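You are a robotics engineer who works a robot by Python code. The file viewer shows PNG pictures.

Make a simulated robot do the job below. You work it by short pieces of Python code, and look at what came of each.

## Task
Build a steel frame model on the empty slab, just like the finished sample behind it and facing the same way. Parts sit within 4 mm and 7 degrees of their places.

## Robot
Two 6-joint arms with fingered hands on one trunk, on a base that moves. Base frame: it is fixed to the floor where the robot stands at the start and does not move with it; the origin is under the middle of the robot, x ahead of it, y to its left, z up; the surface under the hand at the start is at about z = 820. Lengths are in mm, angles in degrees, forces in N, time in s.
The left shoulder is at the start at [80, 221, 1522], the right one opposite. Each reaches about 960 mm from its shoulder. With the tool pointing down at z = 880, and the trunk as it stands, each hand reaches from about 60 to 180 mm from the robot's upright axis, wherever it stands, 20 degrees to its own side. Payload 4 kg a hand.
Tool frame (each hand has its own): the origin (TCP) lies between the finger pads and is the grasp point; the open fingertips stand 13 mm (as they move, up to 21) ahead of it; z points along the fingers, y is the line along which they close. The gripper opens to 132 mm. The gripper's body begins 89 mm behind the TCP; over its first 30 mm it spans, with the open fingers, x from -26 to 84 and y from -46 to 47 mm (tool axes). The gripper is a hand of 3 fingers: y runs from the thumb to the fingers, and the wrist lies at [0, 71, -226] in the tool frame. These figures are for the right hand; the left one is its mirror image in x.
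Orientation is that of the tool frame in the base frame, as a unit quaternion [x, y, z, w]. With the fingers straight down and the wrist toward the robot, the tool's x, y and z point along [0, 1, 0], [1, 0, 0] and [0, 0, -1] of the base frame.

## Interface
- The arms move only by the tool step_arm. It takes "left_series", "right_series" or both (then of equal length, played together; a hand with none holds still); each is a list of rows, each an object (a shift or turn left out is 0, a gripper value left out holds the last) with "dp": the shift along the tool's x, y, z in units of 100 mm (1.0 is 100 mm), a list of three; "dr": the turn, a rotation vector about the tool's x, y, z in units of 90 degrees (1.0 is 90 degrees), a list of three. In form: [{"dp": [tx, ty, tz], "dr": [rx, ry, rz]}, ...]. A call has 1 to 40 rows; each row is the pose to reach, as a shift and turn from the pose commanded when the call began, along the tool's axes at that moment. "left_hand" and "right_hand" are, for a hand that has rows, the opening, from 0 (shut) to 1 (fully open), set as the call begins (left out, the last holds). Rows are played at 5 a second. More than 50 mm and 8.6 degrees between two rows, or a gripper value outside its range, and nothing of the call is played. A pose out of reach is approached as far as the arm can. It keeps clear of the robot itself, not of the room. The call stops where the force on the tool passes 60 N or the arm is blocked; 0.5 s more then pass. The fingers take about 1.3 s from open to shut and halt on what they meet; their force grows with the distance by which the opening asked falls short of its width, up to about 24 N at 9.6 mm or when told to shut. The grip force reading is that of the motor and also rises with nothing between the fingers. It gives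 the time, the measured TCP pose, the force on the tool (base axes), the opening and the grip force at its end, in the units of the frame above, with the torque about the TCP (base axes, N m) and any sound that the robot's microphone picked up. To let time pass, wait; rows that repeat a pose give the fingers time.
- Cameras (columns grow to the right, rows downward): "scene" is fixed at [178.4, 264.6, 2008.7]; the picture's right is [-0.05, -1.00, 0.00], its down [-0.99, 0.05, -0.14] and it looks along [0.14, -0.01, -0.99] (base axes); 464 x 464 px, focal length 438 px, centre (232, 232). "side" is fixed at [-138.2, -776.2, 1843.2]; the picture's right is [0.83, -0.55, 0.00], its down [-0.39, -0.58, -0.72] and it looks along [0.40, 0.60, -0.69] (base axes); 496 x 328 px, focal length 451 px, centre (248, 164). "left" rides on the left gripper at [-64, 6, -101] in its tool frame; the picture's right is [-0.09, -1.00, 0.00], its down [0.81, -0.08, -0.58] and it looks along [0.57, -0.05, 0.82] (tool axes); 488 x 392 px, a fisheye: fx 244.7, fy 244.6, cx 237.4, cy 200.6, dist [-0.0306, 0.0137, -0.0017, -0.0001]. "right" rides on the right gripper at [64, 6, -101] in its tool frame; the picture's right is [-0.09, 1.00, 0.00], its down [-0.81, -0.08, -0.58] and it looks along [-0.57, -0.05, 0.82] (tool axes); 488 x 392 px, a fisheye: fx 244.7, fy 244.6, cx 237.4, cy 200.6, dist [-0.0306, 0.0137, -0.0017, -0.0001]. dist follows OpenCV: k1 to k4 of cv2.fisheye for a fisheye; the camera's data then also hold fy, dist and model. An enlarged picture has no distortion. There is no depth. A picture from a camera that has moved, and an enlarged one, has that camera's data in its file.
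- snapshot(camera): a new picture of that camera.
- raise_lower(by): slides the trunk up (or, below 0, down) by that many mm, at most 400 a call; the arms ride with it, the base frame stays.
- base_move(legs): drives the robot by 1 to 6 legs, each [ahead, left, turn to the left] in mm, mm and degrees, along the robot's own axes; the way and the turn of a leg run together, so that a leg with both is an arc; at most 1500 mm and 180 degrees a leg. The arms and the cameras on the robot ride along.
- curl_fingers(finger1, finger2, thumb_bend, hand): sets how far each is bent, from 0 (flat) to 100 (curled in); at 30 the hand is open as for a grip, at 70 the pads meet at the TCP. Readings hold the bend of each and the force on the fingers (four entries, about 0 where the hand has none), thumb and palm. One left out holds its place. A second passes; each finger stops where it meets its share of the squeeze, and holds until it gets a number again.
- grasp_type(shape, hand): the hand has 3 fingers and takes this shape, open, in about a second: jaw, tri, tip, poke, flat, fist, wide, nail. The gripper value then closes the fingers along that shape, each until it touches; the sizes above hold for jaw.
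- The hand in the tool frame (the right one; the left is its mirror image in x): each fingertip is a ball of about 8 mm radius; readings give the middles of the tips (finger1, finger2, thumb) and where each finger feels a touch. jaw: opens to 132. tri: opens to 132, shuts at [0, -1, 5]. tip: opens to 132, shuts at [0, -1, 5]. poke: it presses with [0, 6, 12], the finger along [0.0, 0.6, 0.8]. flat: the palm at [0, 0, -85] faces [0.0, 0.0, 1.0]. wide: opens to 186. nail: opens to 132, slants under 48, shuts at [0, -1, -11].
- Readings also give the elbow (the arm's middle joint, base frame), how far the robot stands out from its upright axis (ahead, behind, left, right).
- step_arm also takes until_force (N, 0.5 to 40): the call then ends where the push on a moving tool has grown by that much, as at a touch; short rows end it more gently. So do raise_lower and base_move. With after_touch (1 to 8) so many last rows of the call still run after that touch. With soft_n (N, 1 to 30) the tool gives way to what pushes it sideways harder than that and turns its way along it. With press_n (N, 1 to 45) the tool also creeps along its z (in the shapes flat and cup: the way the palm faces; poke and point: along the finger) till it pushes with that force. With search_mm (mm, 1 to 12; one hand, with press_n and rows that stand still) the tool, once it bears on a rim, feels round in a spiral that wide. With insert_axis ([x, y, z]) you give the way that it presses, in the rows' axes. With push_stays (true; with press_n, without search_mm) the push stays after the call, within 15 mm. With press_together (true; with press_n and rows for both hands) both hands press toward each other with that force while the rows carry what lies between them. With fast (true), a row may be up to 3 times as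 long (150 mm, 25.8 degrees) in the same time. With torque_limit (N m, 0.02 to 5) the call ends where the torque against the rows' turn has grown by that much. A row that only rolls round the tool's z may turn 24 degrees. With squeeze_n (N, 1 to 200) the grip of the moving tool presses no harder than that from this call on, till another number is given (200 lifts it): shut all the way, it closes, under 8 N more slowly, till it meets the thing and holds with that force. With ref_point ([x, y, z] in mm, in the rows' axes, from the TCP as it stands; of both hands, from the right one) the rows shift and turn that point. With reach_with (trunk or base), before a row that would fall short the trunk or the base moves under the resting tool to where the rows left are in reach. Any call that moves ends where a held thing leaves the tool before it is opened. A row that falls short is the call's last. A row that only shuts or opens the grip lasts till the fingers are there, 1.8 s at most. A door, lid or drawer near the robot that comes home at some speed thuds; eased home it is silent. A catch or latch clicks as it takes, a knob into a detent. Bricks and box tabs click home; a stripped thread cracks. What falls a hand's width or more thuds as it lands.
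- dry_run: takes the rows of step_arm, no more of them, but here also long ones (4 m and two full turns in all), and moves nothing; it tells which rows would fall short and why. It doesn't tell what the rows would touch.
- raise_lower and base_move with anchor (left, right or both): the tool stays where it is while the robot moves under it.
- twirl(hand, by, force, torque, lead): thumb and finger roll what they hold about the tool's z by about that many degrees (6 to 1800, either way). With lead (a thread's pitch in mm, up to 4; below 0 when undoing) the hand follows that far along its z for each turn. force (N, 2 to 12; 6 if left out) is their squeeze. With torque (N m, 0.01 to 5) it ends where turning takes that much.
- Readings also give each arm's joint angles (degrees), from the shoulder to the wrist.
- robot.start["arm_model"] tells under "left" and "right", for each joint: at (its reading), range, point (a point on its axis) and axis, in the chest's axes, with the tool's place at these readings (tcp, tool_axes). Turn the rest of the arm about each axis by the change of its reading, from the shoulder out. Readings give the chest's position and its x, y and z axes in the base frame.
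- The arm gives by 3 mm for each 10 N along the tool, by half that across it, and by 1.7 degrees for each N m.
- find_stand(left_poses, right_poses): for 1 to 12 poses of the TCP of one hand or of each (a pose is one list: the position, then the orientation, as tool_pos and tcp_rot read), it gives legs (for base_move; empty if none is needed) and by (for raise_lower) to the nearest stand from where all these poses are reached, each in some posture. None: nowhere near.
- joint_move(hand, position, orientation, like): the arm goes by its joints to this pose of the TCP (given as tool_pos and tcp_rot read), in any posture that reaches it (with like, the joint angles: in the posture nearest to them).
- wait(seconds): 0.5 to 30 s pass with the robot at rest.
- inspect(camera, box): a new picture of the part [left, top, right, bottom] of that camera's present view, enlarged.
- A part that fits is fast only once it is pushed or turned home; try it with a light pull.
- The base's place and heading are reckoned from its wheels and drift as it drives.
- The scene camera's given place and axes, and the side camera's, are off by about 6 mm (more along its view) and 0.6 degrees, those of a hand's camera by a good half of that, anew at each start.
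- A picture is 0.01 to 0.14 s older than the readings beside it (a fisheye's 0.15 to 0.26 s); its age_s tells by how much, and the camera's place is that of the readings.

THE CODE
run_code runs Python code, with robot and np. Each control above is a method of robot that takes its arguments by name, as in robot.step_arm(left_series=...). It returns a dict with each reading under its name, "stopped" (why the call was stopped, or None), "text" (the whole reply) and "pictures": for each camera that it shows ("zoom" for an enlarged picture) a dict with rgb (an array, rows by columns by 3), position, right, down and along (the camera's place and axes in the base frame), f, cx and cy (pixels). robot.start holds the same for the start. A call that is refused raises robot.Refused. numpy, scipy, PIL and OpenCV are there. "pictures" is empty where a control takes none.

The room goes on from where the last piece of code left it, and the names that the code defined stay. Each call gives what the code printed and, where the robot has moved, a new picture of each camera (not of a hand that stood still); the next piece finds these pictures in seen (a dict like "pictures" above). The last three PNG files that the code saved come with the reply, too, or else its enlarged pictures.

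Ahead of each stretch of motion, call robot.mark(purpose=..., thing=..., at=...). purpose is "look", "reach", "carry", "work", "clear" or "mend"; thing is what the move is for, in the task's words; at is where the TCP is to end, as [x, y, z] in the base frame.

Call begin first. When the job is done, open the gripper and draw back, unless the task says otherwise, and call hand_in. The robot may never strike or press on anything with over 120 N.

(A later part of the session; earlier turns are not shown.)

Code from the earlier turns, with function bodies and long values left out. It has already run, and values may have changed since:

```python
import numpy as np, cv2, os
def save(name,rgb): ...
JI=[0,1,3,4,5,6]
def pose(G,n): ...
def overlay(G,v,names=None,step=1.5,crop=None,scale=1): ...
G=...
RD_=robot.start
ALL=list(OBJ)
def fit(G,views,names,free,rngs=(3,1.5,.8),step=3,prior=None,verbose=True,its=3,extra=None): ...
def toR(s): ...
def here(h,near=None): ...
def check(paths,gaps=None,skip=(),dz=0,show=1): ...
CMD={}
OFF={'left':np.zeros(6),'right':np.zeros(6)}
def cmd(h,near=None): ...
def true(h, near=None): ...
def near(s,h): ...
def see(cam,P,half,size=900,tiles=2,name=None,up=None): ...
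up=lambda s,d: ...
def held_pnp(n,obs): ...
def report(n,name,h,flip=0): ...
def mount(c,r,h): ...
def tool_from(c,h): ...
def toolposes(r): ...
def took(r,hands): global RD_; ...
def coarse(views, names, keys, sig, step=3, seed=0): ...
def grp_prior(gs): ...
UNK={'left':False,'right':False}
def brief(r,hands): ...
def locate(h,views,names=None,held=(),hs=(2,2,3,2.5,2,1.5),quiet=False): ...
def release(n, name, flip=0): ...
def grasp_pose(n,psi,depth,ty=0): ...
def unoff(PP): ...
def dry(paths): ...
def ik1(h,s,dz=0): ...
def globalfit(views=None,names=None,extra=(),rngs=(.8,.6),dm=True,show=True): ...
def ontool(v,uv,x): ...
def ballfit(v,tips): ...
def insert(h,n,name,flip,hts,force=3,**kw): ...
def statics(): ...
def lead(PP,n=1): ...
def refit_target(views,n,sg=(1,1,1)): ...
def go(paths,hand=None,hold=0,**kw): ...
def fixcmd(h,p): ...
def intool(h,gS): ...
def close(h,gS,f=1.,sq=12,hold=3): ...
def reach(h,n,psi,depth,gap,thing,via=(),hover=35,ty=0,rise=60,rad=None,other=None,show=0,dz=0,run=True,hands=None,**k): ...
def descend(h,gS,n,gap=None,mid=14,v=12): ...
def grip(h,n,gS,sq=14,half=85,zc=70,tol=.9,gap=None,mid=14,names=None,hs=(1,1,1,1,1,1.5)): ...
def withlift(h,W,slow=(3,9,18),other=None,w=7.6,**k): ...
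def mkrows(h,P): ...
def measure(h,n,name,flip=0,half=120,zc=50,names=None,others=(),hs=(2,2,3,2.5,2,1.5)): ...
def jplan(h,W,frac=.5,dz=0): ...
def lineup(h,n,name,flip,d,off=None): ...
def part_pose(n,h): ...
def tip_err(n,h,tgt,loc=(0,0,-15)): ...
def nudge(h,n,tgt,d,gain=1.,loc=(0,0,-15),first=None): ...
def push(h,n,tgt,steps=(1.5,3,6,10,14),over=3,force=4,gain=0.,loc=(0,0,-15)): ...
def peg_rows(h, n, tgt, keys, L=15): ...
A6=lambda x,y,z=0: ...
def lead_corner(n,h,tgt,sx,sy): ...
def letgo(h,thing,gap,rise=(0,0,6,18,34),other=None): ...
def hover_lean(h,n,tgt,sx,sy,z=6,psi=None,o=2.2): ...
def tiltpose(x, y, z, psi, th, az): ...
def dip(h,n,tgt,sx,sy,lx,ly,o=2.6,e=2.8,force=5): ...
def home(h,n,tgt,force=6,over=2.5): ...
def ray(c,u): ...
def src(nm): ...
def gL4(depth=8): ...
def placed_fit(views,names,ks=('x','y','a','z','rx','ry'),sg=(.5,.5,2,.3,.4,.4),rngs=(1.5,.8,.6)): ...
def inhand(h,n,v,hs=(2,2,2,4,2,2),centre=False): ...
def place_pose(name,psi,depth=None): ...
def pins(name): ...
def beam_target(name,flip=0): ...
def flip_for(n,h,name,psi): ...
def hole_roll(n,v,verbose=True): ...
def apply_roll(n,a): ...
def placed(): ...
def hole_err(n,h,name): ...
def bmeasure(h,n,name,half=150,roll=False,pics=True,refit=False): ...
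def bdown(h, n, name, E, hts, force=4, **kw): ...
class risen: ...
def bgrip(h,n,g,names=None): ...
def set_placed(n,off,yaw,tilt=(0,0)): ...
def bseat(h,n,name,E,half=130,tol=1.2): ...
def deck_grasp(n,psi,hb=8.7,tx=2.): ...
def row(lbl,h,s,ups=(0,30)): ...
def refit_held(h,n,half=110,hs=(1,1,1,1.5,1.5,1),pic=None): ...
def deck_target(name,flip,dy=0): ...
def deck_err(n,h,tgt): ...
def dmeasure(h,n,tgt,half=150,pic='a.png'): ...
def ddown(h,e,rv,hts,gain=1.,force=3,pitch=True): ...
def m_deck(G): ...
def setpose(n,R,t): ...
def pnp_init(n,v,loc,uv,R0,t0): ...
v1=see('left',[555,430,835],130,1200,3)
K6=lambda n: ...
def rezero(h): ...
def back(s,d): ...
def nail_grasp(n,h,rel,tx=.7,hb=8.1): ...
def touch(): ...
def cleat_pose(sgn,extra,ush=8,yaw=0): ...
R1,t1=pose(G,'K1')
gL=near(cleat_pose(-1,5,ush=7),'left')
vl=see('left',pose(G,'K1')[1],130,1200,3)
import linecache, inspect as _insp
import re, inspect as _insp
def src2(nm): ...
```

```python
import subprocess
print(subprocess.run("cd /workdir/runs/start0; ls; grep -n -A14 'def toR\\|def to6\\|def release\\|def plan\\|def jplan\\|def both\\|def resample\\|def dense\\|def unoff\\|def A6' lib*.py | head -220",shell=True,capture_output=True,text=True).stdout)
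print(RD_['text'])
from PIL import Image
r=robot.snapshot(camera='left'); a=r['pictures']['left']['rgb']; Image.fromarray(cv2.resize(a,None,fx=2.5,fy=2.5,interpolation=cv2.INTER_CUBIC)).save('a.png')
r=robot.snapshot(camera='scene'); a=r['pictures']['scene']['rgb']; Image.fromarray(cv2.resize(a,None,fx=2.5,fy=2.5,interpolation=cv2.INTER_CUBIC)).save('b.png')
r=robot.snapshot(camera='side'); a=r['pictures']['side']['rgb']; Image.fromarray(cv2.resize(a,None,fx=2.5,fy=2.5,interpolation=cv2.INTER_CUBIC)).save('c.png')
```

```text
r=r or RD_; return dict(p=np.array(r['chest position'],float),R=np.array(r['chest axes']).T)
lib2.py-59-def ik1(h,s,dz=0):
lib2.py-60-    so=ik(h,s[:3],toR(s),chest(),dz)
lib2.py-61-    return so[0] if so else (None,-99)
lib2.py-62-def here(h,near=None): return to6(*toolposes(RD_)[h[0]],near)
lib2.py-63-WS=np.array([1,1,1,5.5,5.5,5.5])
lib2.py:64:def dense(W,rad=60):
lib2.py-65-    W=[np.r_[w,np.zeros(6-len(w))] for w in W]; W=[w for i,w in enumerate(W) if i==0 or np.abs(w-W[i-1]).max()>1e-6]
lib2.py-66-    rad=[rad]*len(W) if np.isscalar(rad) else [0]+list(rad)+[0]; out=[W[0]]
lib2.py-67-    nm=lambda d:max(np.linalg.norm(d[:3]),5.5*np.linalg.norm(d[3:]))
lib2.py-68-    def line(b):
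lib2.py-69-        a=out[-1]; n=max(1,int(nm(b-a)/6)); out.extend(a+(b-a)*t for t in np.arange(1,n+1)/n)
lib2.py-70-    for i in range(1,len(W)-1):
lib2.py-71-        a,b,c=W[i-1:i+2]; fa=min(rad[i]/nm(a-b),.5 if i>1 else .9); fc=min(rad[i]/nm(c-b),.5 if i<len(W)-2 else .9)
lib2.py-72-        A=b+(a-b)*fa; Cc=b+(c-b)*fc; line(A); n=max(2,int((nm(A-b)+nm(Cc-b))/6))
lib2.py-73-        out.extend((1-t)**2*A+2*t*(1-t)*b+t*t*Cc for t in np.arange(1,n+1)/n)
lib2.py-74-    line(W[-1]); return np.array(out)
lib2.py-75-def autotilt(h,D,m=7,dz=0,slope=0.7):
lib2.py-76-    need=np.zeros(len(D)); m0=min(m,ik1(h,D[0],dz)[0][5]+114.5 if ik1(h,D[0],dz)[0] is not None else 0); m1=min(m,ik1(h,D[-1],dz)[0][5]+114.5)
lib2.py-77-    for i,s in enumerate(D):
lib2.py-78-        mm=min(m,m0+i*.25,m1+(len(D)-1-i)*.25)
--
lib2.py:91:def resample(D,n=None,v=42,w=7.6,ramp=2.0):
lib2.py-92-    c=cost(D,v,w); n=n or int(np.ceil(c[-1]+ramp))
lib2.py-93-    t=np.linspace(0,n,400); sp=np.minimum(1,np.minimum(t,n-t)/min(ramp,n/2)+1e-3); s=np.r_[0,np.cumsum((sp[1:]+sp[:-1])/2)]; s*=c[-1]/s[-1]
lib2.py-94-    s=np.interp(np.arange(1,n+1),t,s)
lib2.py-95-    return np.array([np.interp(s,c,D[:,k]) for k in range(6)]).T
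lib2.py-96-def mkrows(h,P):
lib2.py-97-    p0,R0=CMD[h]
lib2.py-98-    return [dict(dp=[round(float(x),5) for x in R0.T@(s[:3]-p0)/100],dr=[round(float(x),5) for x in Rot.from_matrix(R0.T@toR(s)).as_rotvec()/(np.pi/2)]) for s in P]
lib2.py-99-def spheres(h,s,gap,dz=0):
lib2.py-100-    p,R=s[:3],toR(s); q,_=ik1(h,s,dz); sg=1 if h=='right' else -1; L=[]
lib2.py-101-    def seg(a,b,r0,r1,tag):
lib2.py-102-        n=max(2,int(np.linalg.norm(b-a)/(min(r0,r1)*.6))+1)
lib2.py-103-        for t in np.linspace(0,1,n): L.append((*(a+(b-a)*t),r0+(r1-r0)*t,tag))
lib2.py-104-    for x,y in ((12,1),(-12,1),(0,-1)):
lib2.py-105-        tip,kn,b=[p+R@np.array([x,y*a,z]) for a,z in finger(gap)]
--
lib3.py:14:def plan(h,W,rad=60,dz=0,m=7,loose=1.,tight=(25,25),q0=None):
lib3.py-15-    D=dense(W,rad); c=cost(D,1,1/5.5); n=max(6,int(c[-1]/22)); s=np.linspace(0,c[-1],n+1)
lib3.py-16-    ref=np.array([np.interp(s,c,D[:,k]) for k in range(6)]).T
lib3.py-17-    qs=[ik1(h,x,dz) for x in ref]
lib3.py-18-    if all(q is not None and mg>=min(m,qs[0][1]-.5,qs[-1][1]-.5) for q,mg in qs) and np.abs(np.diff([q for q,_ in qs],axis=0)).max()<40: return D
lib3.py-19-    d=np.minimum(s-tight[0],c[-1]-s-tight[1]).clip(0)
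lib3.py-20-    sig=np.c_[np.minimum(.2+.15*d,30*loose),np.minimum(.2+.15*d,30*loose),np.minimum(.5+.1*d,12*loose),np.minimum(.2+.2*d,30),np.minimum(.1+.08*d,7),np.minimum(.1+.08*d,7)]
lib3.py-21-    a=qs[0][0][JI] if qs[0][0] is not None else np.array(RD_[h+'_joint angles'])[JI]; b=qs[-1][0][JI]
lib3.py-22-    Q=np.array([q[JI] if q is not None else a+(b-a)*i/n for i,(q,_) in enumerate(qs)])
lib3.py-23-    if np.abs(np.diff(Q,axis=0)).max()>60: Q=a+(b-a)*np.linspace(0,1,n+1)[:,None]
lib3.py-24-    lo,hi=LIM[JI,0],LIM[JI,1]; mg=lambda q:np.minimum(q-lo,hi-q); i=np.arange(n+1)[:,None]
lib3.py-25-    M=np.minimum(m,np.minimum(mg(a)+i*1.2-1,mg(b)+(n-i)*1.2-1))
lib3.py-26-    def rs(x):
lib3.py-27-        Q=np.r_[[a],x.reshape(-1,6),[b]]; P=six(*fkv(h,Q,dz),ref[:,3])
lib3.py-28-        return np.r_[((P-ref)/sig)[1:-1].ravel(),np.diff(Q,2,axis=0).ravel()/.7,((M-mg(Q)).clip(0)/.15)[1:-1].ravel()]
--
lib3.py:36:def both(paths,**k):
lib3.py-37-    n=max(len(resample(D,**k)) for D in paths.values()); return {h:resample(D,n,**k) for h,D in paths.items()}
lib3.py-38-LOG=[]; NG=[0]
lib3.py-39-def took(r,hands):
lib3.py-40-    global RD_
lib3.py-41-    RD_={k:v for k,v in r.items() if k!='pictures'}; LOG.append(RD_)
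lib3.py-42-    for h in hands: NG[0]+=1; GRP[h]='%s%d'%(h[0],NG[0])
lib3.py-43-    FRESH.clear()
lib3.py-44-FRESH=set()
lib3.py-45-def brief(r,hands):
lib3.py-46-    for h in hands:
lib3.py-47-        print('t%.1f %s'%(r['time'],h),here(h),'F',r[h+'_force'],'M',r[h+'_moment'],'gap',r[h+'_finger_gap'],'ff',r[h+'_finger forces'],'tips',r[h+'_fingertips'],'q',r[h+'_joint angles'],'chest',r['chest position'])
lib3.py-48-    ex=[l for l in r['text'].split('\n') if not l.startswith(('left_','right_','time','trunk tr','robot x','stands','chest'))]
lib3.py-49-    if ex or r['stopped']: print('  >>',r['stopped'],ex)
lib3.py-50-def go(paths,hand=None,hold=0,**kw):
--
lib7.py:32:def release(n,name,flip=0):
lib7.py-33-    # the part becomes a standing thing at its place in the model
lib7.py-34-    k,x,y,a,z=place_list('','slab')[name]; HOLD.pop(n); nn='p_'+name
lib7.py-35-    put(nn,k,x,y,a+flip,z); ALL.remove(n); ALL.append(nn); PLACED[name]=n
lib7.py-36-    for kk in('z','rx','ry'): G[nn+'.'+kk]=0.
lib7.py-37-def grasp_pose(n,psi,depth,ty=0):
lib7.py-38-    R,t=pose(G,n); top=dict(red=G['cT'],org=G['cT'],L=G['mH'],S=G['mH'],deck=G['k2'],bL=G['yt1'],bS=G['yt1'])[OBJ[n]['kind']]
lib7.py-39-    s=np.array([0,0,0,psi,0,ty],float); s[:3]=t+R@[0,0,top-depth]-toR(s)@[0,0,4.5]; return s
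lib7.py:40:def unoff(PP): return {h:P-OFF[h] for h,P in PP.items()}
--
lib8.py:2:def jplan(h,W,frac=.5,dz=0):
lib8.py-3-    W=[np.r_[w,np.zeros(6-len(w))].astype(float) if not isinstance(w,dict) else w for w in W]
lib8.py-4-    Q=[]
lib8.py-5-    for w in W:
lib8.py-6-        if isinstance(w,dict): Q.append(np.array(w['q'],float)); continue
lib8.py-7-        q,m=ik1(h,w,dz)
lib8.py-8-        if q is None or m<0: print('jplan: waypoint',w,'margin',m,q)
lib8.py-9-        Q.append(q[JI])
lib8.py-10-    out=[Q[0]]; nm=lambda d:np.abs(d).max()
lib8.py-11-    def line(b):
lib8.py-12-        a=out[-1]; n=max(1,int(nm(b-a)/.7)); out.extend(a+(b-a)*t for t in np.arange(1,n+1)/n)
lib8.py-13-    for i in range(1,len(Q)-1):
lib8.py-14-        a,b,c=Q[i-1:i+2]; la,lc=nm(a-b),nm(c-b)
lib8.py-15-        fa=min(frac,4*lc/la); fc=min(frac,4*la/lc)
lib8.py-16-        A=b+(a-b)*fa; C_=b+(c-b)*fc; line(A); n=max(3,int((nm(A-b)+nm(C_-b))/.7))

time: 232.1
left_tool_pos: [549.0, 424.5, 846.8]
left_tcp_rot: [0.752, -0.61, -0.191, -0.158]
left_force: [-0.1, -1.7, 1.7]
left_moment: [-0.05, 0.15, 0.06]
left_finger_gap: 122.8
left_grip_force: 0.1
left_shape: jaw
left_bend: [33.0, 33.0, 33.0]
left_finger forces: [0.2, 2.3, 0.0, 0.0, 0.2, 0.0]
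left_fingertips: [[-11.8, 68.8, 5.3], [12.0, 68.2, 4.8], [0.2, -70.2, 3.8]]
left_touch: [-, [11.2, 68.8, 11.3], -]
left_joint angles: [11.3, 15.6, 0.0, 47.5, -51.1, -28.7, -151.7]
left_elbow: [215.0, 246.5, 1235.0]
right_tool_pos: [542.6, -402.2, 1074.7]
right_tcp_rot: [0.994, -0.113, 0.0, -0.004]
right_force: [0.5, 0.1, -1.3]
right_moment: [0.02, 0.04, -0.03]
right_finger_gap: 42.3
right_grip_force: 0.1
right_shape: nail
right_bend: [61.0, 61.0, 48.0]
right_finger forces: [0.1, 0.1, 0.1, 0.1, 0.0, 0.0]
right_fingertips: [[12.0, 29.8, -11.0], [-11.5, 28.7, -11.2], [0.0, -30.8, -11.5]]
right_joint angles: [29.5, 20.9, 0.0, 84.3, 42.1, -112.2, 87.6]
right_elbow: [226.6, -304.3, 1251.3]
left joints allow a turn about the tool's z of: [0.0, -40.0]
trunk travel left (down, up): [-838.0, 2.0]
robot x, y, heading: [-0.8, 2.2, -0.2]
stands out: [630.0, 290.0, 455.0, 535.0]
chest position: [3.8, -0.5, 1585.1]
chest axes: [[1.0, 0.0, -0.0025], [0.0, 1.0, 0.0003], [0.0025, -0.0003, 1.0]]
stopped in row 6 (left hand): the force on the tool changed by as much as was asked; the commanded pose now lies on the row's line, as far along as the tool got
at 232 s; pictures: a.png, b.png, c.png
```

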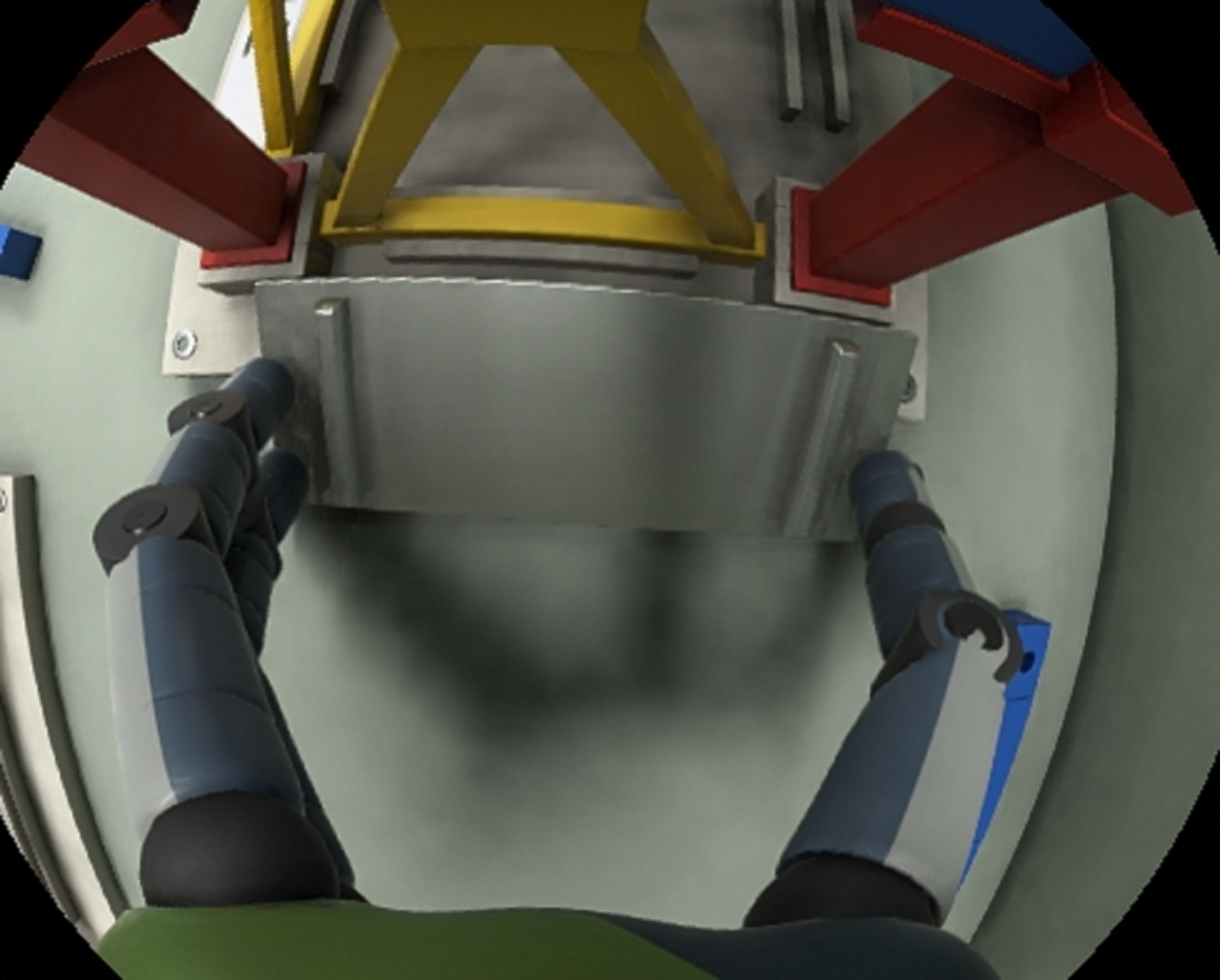

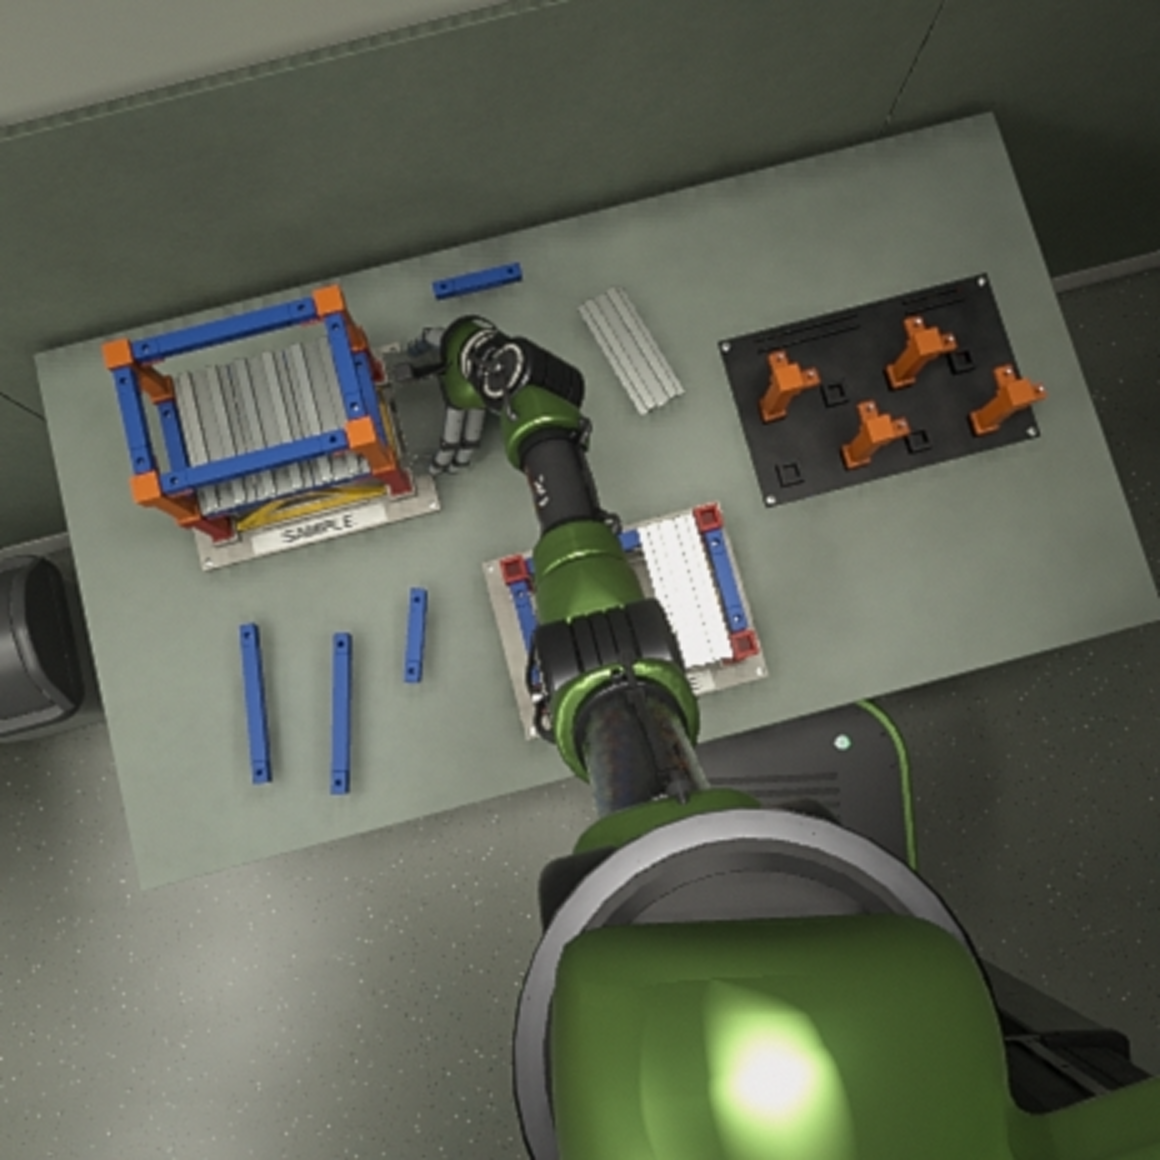

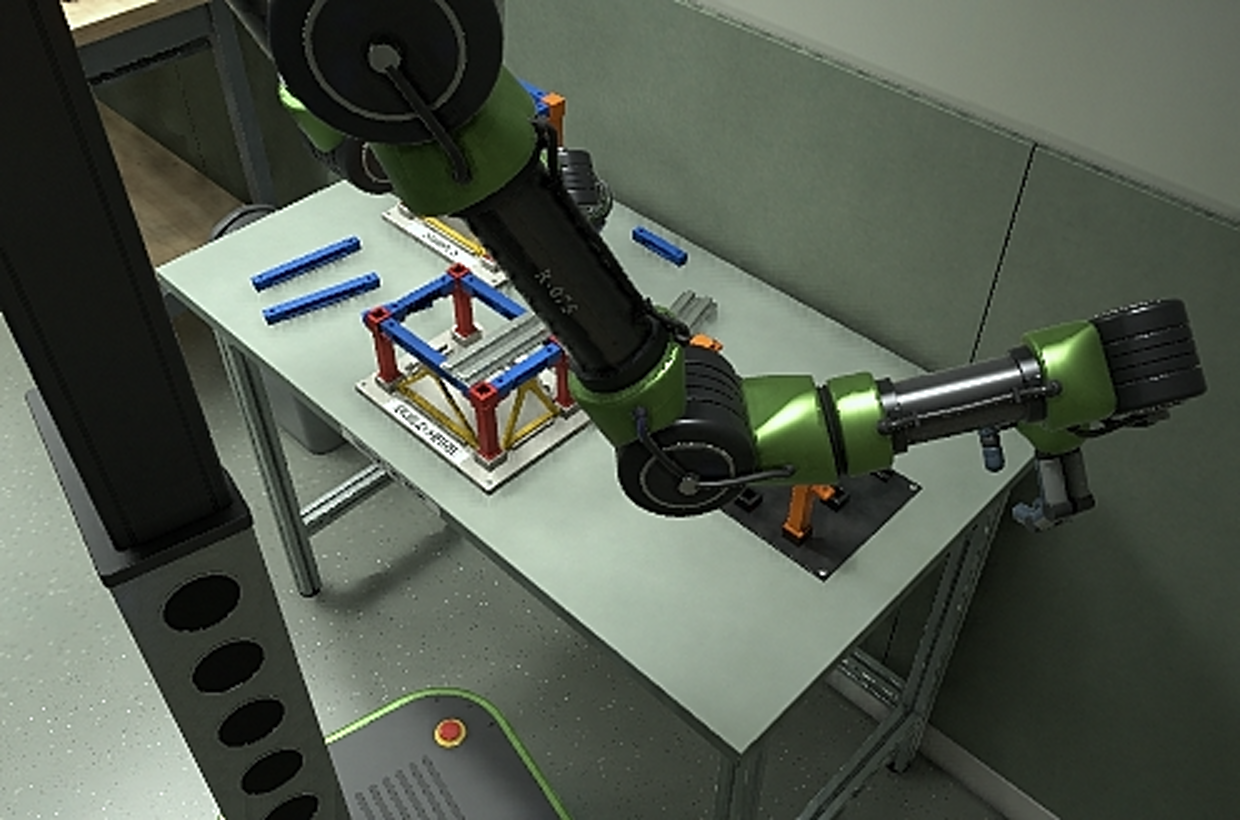

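```python
print(subprocess.run("cd /workdir/runs/start0; grep -h -A4 'def toR\\|def to6\\|A6=' lib*.py | head -40",shell=True,capture_output=True,text=True).stdout)
c=cmd('left'); print(c, here('left'), true('left'), OFF['left'], UNK)
print(pose(G,'K1')[1], [G[k] for k in K6('K1')])
robot.mark(purpose='mend',thing='fallen deck panel',at=[float(x) for x in true('left')[:3]])
r=go({'left':np.array([c]*3)},hand={'left':0.74},squeeze_n=6); touch()
```

```text
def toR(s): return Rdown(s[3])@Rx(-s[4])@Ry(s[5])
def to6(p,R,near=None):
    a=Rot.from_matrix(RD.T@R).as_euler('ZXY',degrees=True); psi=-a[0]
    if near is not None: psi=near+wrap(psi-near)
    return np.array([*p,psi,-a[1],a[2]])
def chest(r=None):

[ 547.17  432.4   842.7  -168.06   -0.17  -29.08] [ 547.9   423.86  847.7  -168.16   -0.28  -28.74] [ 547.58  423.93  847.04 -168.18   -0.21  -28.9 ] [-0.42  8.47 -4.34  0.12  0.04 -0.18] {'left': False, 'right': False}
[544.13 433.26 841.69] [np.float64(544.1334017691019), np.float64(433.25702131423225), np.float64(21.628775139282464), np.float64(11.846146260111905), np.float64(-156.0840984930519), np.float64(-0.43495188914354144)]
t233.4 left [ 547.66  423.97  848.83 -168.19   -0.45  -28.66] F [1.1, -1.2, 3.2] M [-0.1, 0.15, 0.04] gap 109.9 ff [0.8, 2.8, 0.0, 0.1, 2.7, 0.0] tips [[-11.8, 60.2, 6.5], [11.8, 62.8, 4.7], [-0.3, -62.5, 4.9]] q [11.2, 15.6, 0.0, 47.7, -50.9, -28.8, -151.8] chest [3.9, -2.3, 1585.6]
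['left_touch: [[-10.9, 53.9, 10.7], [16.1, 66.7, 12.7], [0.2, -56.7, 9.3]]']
at 233 s; pictures: scene, left, side
```

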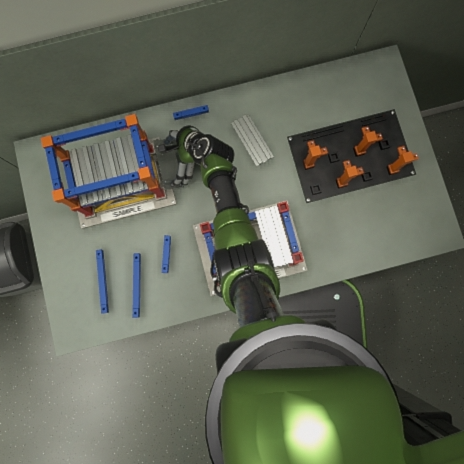

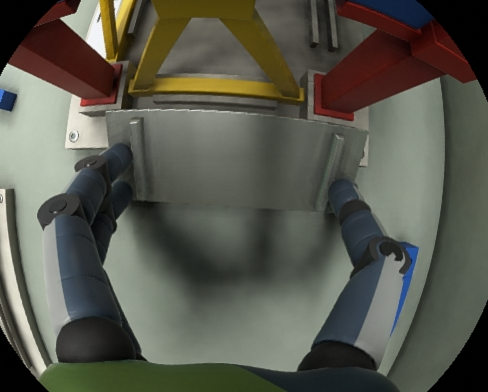

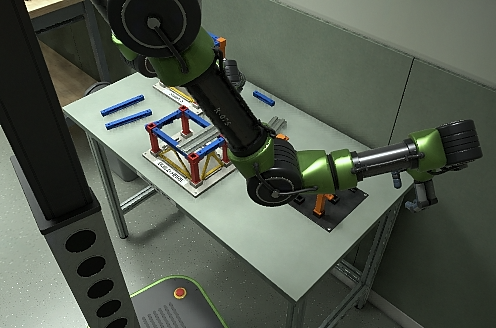

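```python
h='left'
v=see(h,pose(G,'K1')[1],120,1300,3)
locate(h,[v],names=[n for n in ALL if n[:2]=='s_' or n=='sample' or n=='sslab'] )
ks=K6('K1'); pr={k:(G[k],s) for k,s in zip(ks,(2,2,2,2,3,2))}
coarse([v],['K1'],ks,(1.5,1.5,1.5,1,2,1),step=2); sd=fit(G,[v],['K1'],ks,rngs=(1,.6,.5),step=1.5,prior=pr,verbose=False)
print([round(G[k],2) for k in ks],[round(sd[k],2) for k in ks])
save('a.png',overlay(G,v,['K1'],step=4)); save('b.png',v['rgb'])
s=true(h); R,t=pose(G,'K1')
for tp in RD_['left_fingertips']:
    w=s[:3]+toR(s)@np.array(tp); print(w,R.T@(w-t))
print({k:G[k] for k in G if k[0]=='k' and len(k)<5})
print([n for n in ALL])
```

```text
fit n 697 median |e| mm 0.120
left true [ 548.67  423.07  848.24 -168.21   -0.42  -28.76] corr [ 1.12 -1.07 -0.57  0.09  0.05 -0.03] read-true [1.23 0.63 0.06] cmd-true [-1.5   9.33 -5.54  0.16  0.24 -0.32]
[np.float64(547.15), np.float64(434.29), np.float64(20.33), np.float64(12.27), np.float64(-156.52), np.float64(0.03)] [np.float64(0.08), np.float64(0.03), np.float64(0.07), np.float64(0.04), np.float64(0.16), np.float64(0.18)]
[486.99 423.96 847.78] [-60.98  -5.41  -5.69]
[488.92 402.34 837.99] [-63.69  18.25  -5.28]
[609.35 438.41 844.54] [61.65  6.76 -7.5 ]
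{'kl': np.float64(72.87727459840059), 'kw': np.float64(27.840827835923246), 'k0': 6.1, 'k1': np.float64(9.230384430610709), 'k2': np.float64(16.965512309946174), 'krl': np.float64(72.69410238936118), 'kri': np.float64(8.794814253512673), 'kro': np.float64(19.16323865698796), 'kci': np.float64(49.61922547264127), 'kco': np.float64(54.35053878160957), 'kcw': np.float64(24.525987994968677)}
['slab', 'smp', 'rack', 'c01', 'c03', 'c10', 'c12', 'L1', 'L2', 'S1', 'S2', 'K1', 'K2', 's_rFL', 's_oFL', 's_rBL', 's_oBL', 's_rBR', 's_oBR', 's_rFR', 's_oFR', 's_1F', 's_2F', 's_1B', 's_2B', 's_1L', 's_2L', 's_1R', 's_2R', 's_kL', 's_kM', 's_kR', 's_yF', 's_yR', 'p_yF', 'p_yR', 'p_rFL', 'p_rBL', 'p_rFR', 'p_rBR', 'p_1B', 'p_1F', 'p_1L', 'p_1R', 'p_kR']
at 233 s; pictures: a.png, b.png
```

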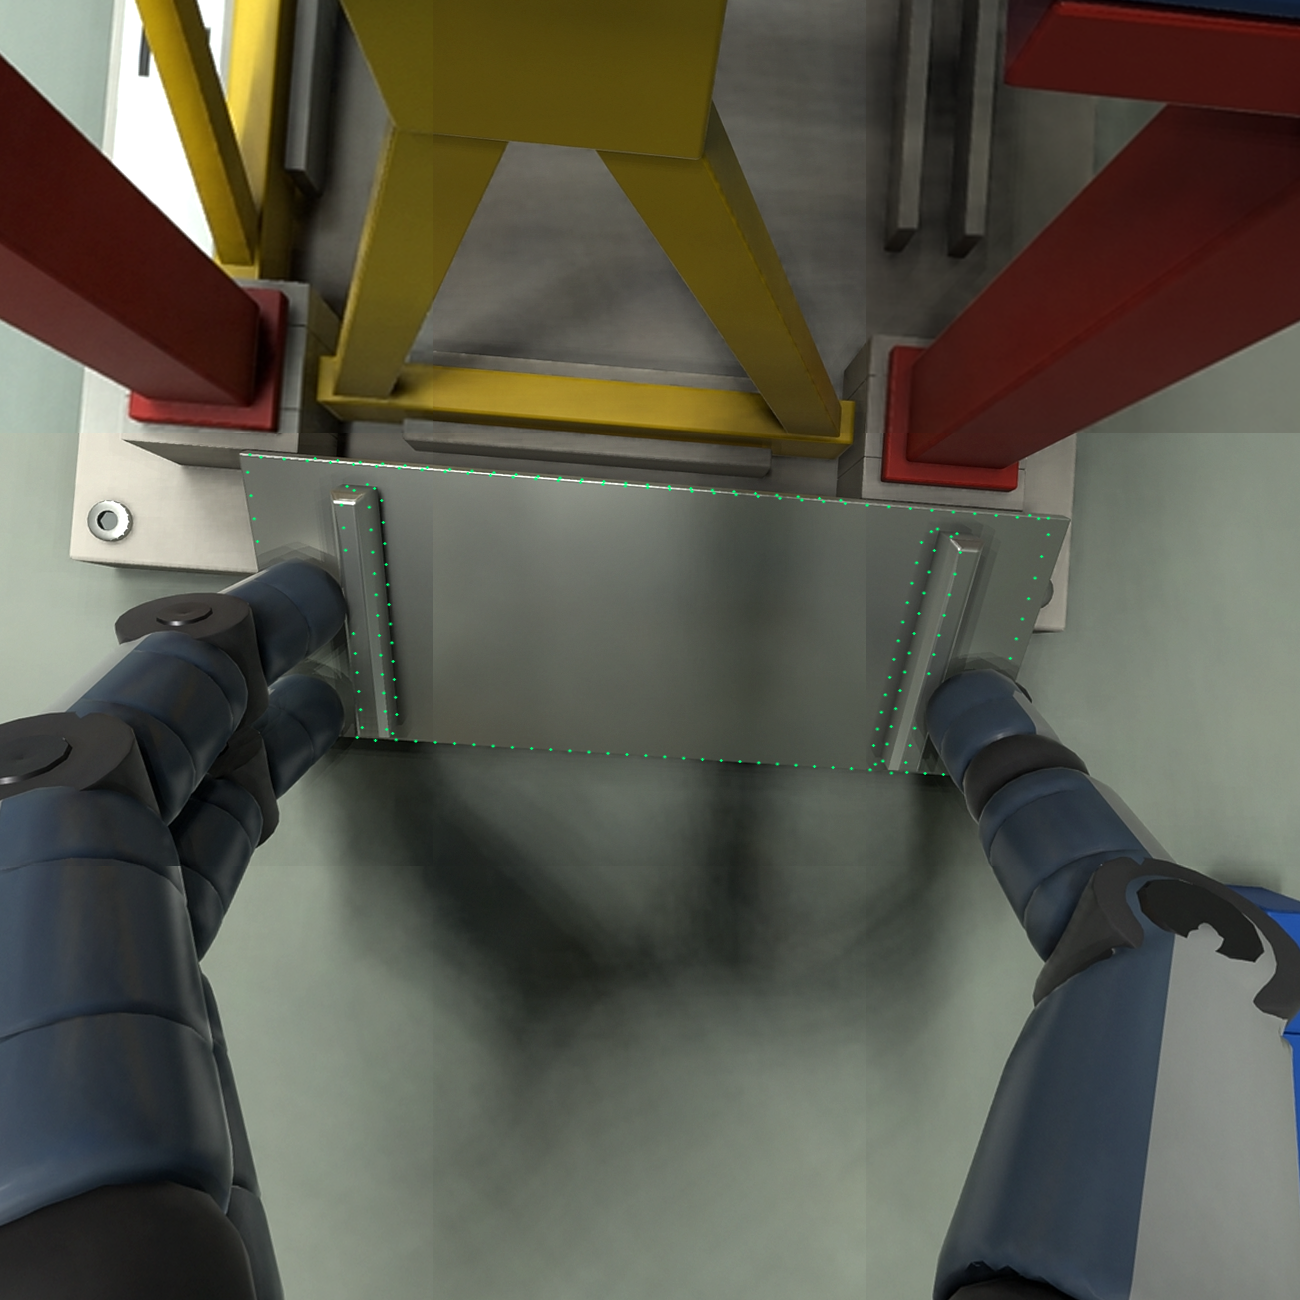

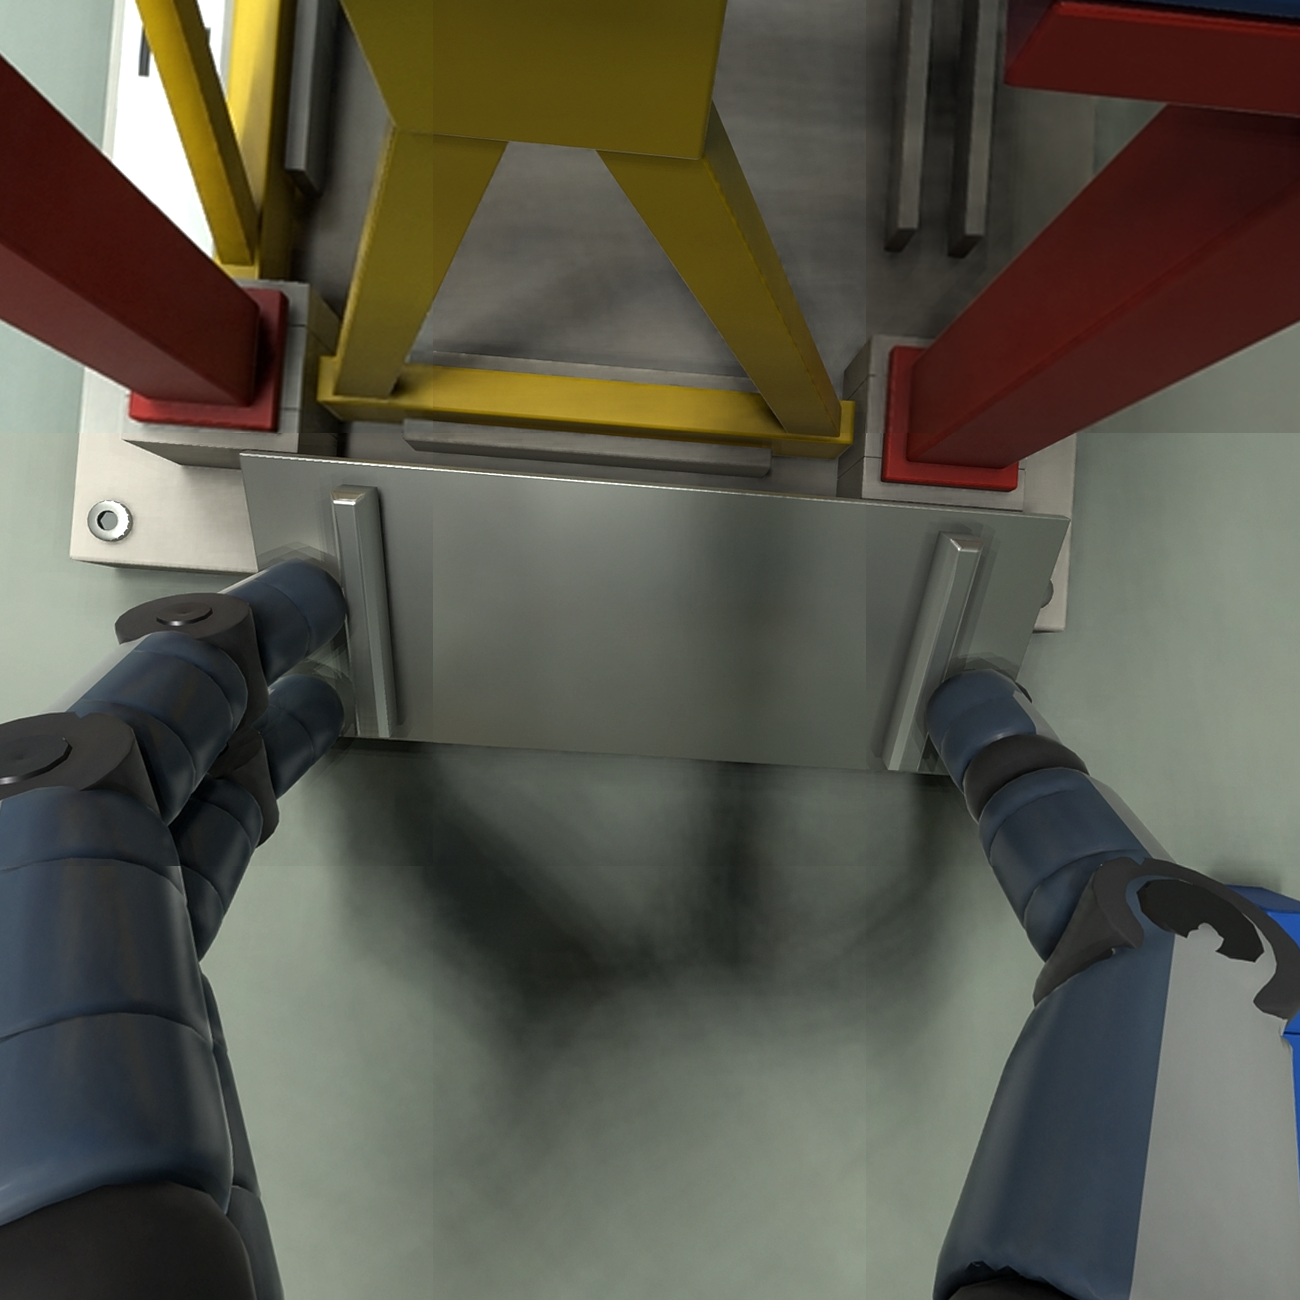

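```python
s=true('left'); print(s)
for d in (0,20,40,55,65):
    out=[]
    for ty in (-29,-25,-20,-15,-10,-5,0):
        x=s+A6(0,-d); x[5]=ty; q,m=ik1('left',x); out.append((ty,round(m),None if q is None else np.round(q[JI]).astype(int).tolist()))
    print(d,out)
print(A6(0,-55))
for n in ('K2','S2','slab','p_rBL','smp'): print(n,pose(G,n)[1],G[n+'.a'])
```

```text
[ 548.67  423.07  848.24 -168.21   -0.42  -28.76]
0 [(-29, 21, [11, 16, 47, -52, -29, -151]), (-25, 13, [13, 15, 49, -42, -28, -159]), (-20, 3, [15, 14, 52, -29, -27, -169]), (-15, -7, [18, 14, 54, -17, -27, -179]), (-10, 1, [20, 14, 54, -4, -27, 171]), (-5, 10, [23, 14, 54, 7, -28, 162]), (0, 18, [25, 15, 53, 18, -30, 154])]
20 [(-29, 24, [8, 16, 46, -53, -31, -148]), (-25, 17, [10, 15, 49, -44, -29, -155]), (-20, 7, [13, 14, 52, -32, -28, -165]), (-15, -2, [15, 14, 54, -20, -27, -174]), (-10, -4, [18, 14, 55, -8, -28, 176]), (-5, 5, [20, 14, 55, 4, -29, 167]), (0, 13, [23, 14, 55, 15, -30, 159])]
40 [(-29, 27, [6, 17, 46, -55, -32, -145]), (-25, 20, [8, 15, 49, -46, -31, -152]), (-20, 12, [10, 14, 52, -35, -29, -160]), (-15, 2, [13, 14, 54, -23, -28, -170]), (-10, -7, [15, 13, 55, -12, -28, -179]), (-5, 0, [18, 13, 56, 0, -29, 172]), (0, 8, [20, 14, 55, 11, -30, 164])]
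55 [(-29, 29, [4, 17, 45, -56, -34, -143]), (-25, 23, [6, 16, 49, -47, -32, -149]), (-20, 15, [8, 14, 52, -37, -30, -157]), (-15, 6, [11, 14, 54, -26, -29, -166]), (-10, -3, [13, 13, 56, -14, -29, -175]), (-5, -4, [16, 13, 56, -3, -29, 176]), (0, 5, [18, 13, 56, 9, -29, 167])]
65 [(-29, 31, [2, 18, 44, -56, -35, -141]), (-25, 25, [4, 16, 48, -48, -33, -147]), (-20, 17, [7, 15, 52, -38, -31, -155]), (-15, 8, [9, 14, 54, -27, -30, -164]), (-10, 0, [12, 13, 56, -16, -29, -172]), (-5, -7, [14, 13, 56, -4, -29, 179]), (0, 2, [17, 13, 56, 7, -29, 170])]
[ 11.66 -53.75   0.     0.     0.     0.  ]
K2 [609.02 199.42 820.06] 27.003809909530126
S2 [698.02 369.86 820.06] 101.08272177145736
slab [303.61 221.81 831.7 ] 12.243109994120301
p_rBL [345.64 332.88 847.82] -77.7568900058797
smp [503.51 571.65 831.7 ] 12.23793499397303
at 233 s; pictures: none, as the robot has not moved
```

```python
h='left'; c=cmd(h); f2=np.array(RD_['left_fingertips'][1]); w0=c[:3]+toR(c)@f2
P=[]
for d,ty in ((3,-28.8),(9,-27.5),(17,-25),(26,-22),(35,-19.5),(44,-17.5),(51,-16.6),(55,-16.3)):
    s=c.copy(); s[5]=ty-0.3; s[:3]=w0+A6(0,-d)[:3]+[0,0,0.3]-toR(s)@f2; P.append(s)
P=np.array(P); check(unoff({h:P}),{h:110},skip=('K1',),show=2)
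if dry({h:P}):
    robot.mark(purpose='mend',thing='fallen deck panel',at=[float(x) for x in (P[-1]-OFF[h])[:3]])
    r=go({h:P},until_force=9); touch()
```

```text
0 | l [ 549  420  849 -168    0  -29] q[  11   16   47  -51  -29 -151] m 21   10 table | arms 302
 2 | l [ 552  407  848 -168    0  -25] q[  11   15   49  -44  -29 -156] m 16   10 table | arms 302
 4 | l [ 556  390  847 -168    0  -19] q[  11   14   52  -33  -29 -162] m 10   10 table | arms 302
 6 | l [ 559  375  847 -168    0  -17] q[  11   14   53  -29  -29 -164] m  8   10 table | arms 302
 7 | l [ 560  371  847 -168    0  -16] q[  10   14   53  -29  -29 -164] m  8   10 table | arms 302
{'left m': (7.9, 5), 'left': (9.9, 'table', 0), 'arms': (302, 0)}
['every row is in reach']
t235.1 left [ 550.72  407.75  847.94 -168.13   -0.41  -25.07] F [-0.6, 1.2, -0.1] M [0.03, -0.03, 0.0] gap 88.6 ff [0.0, 0.1, 0.1, 0.0, 0.0, 0.0] tips [[-12.2, 52.1, 5.2], [12.2, 51.5, 5.9], [0.1, -49.8, 4.6]] q [10.6, 14.3, 0.0, 50.9, -43.6, -29.2, -156.0] chest [4.3, -0.6, 1585.2]
  >> stopped in row 5 (left hand): the held thing left the tool; the commanded pose is now the measured one []
[]
at 235 s; pictures: scene, left, side
```

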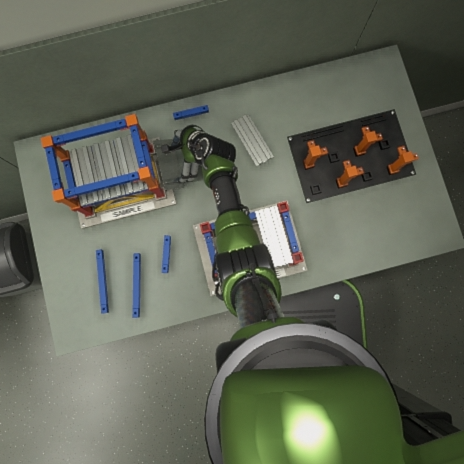

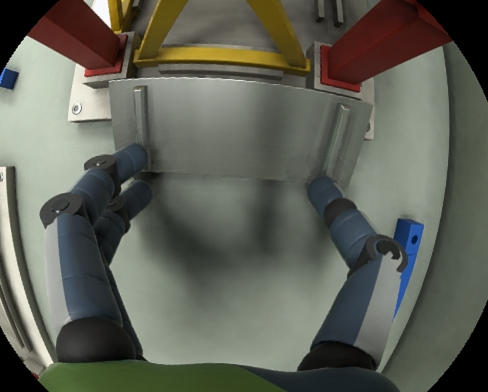

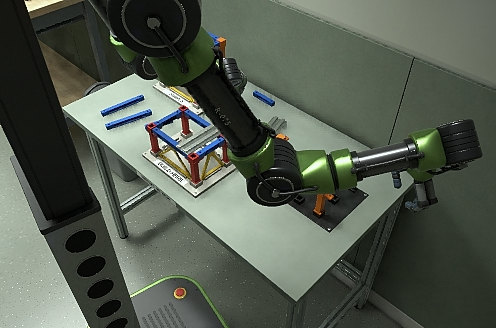

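```python
h='left'
def seeK(n='K1',half=120,sig=(2,2,2,2,3,2),cs=(1.5,1.5,1.5,1,2,1),names=None):
    v=see(h,pose(G,n)[1],half,1300,3)
    locate(h,[v],names=names or ['smp']+[x for x in ALL if x[:2]=='s_'])
    ks=K6(n); pr={k:(G[k],s) for k,s in zip(ks,sig)}
    coarse([v],[n],ks,cs,step=2); sd=fit(G,[v],[n],ks,rngs=(1,.6,.5),step=1.5,prior=pr,verbose=False)
    print([round(float(G[k]),2) for k in ks],[round(float(sd[k]),2) for k in ks])
    save('a.png',overlay(G,v,[n,'smp'],step=4)); return v
v=seeK()
s=true(h); R,t=pose(G,'K1'); Rs,ts=pose(G,'smp')
for tp in RD_['left_fingertips']:
    w=s[:3]+toR(s)@np.array(tp); print(w,R.T@(w-t))
print('panel profile in sample frame')
for x in (-72,72):
    for y,z in ((-27.8,6.1),(-27.8,9.2),(-19.2,17),(-8.8,17),(8.8,17),(19.2,17),(27.8,9.2),(27.8,6.1)):
        print(x,y,z,np.round(Rs.T@(R@[x,y,z]+t-ts),1))
print(UNK,CMD[h][0],here(h))
```

```text
fit n 1315 median |e| mm 0.130
left true [ 550.24  406.18  847.9  -168.19   -0.37  -25.1 ] corr [-0.38 -1.61 -0.03  0.03  0.04 -0.05] read-true [1.16 0.12 0.5 ] cmd-true [ 0.49  9.8  -5.48  0.13  0.2  -0.05]
[547.0, 433.29, 23.26, 12.02, -154.47, -0.24] [0.07, 0.03, 0.05, 0.04, 0.14, 0.11]
[496.53 408.49 848.03] [-54.5   10.28 -10.38]
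[501.65 387.29 837.05] [-53.95  34.69  -9.86]
[598.63 418.2  844.02] [ 47.37  22.8  -11.44]
panel profile in sample frame
-72 -27.8 6.1 [ -58.7 -116.4   17.8]
-72 -27.8 9.2 [ -58.7 -115.1   15. ]
-72 -19.2 17 [ -58.7 -119.5    4.3]
-72 -8.8 17 [ -58.7 -128.9   -0.2]
-72 8.8 17 [ -58.7 -144.8   -7.8]
-72 19.2 17 [ -58.8 -154.2  -12.3]
-72 27.8 9.2 [ -58.8 -165.3   -9. ]
-72 27.8 6.1 [ -58.8 -166.6   -6.2]
72 -27.8 6.1 [  85.3 -117.    18.4]
72 -27.8 9.2 [  85.3 -115.7   15.6]
72 -19.2 17 [  85.3 -120.1    4.9]
72 -8.8 17 [  85.3 -129.4    0.4]
72 8.8 17 [  85.2 -145.3   -7.2]
72 19.2 17 [  85.2 -154.7  -11.7]
72 27.8 9.2 [  85.2 -165.8   -8.3]
72 27.8 6.1 [  85.2 -167.2   -5.6]
{'left': False, 'right': False} [550.74 415.98 842.42] [ 550.72  407.75  847.94 -168.13   -0.41  -25.07]
at 235 s; pictures: a.png
```

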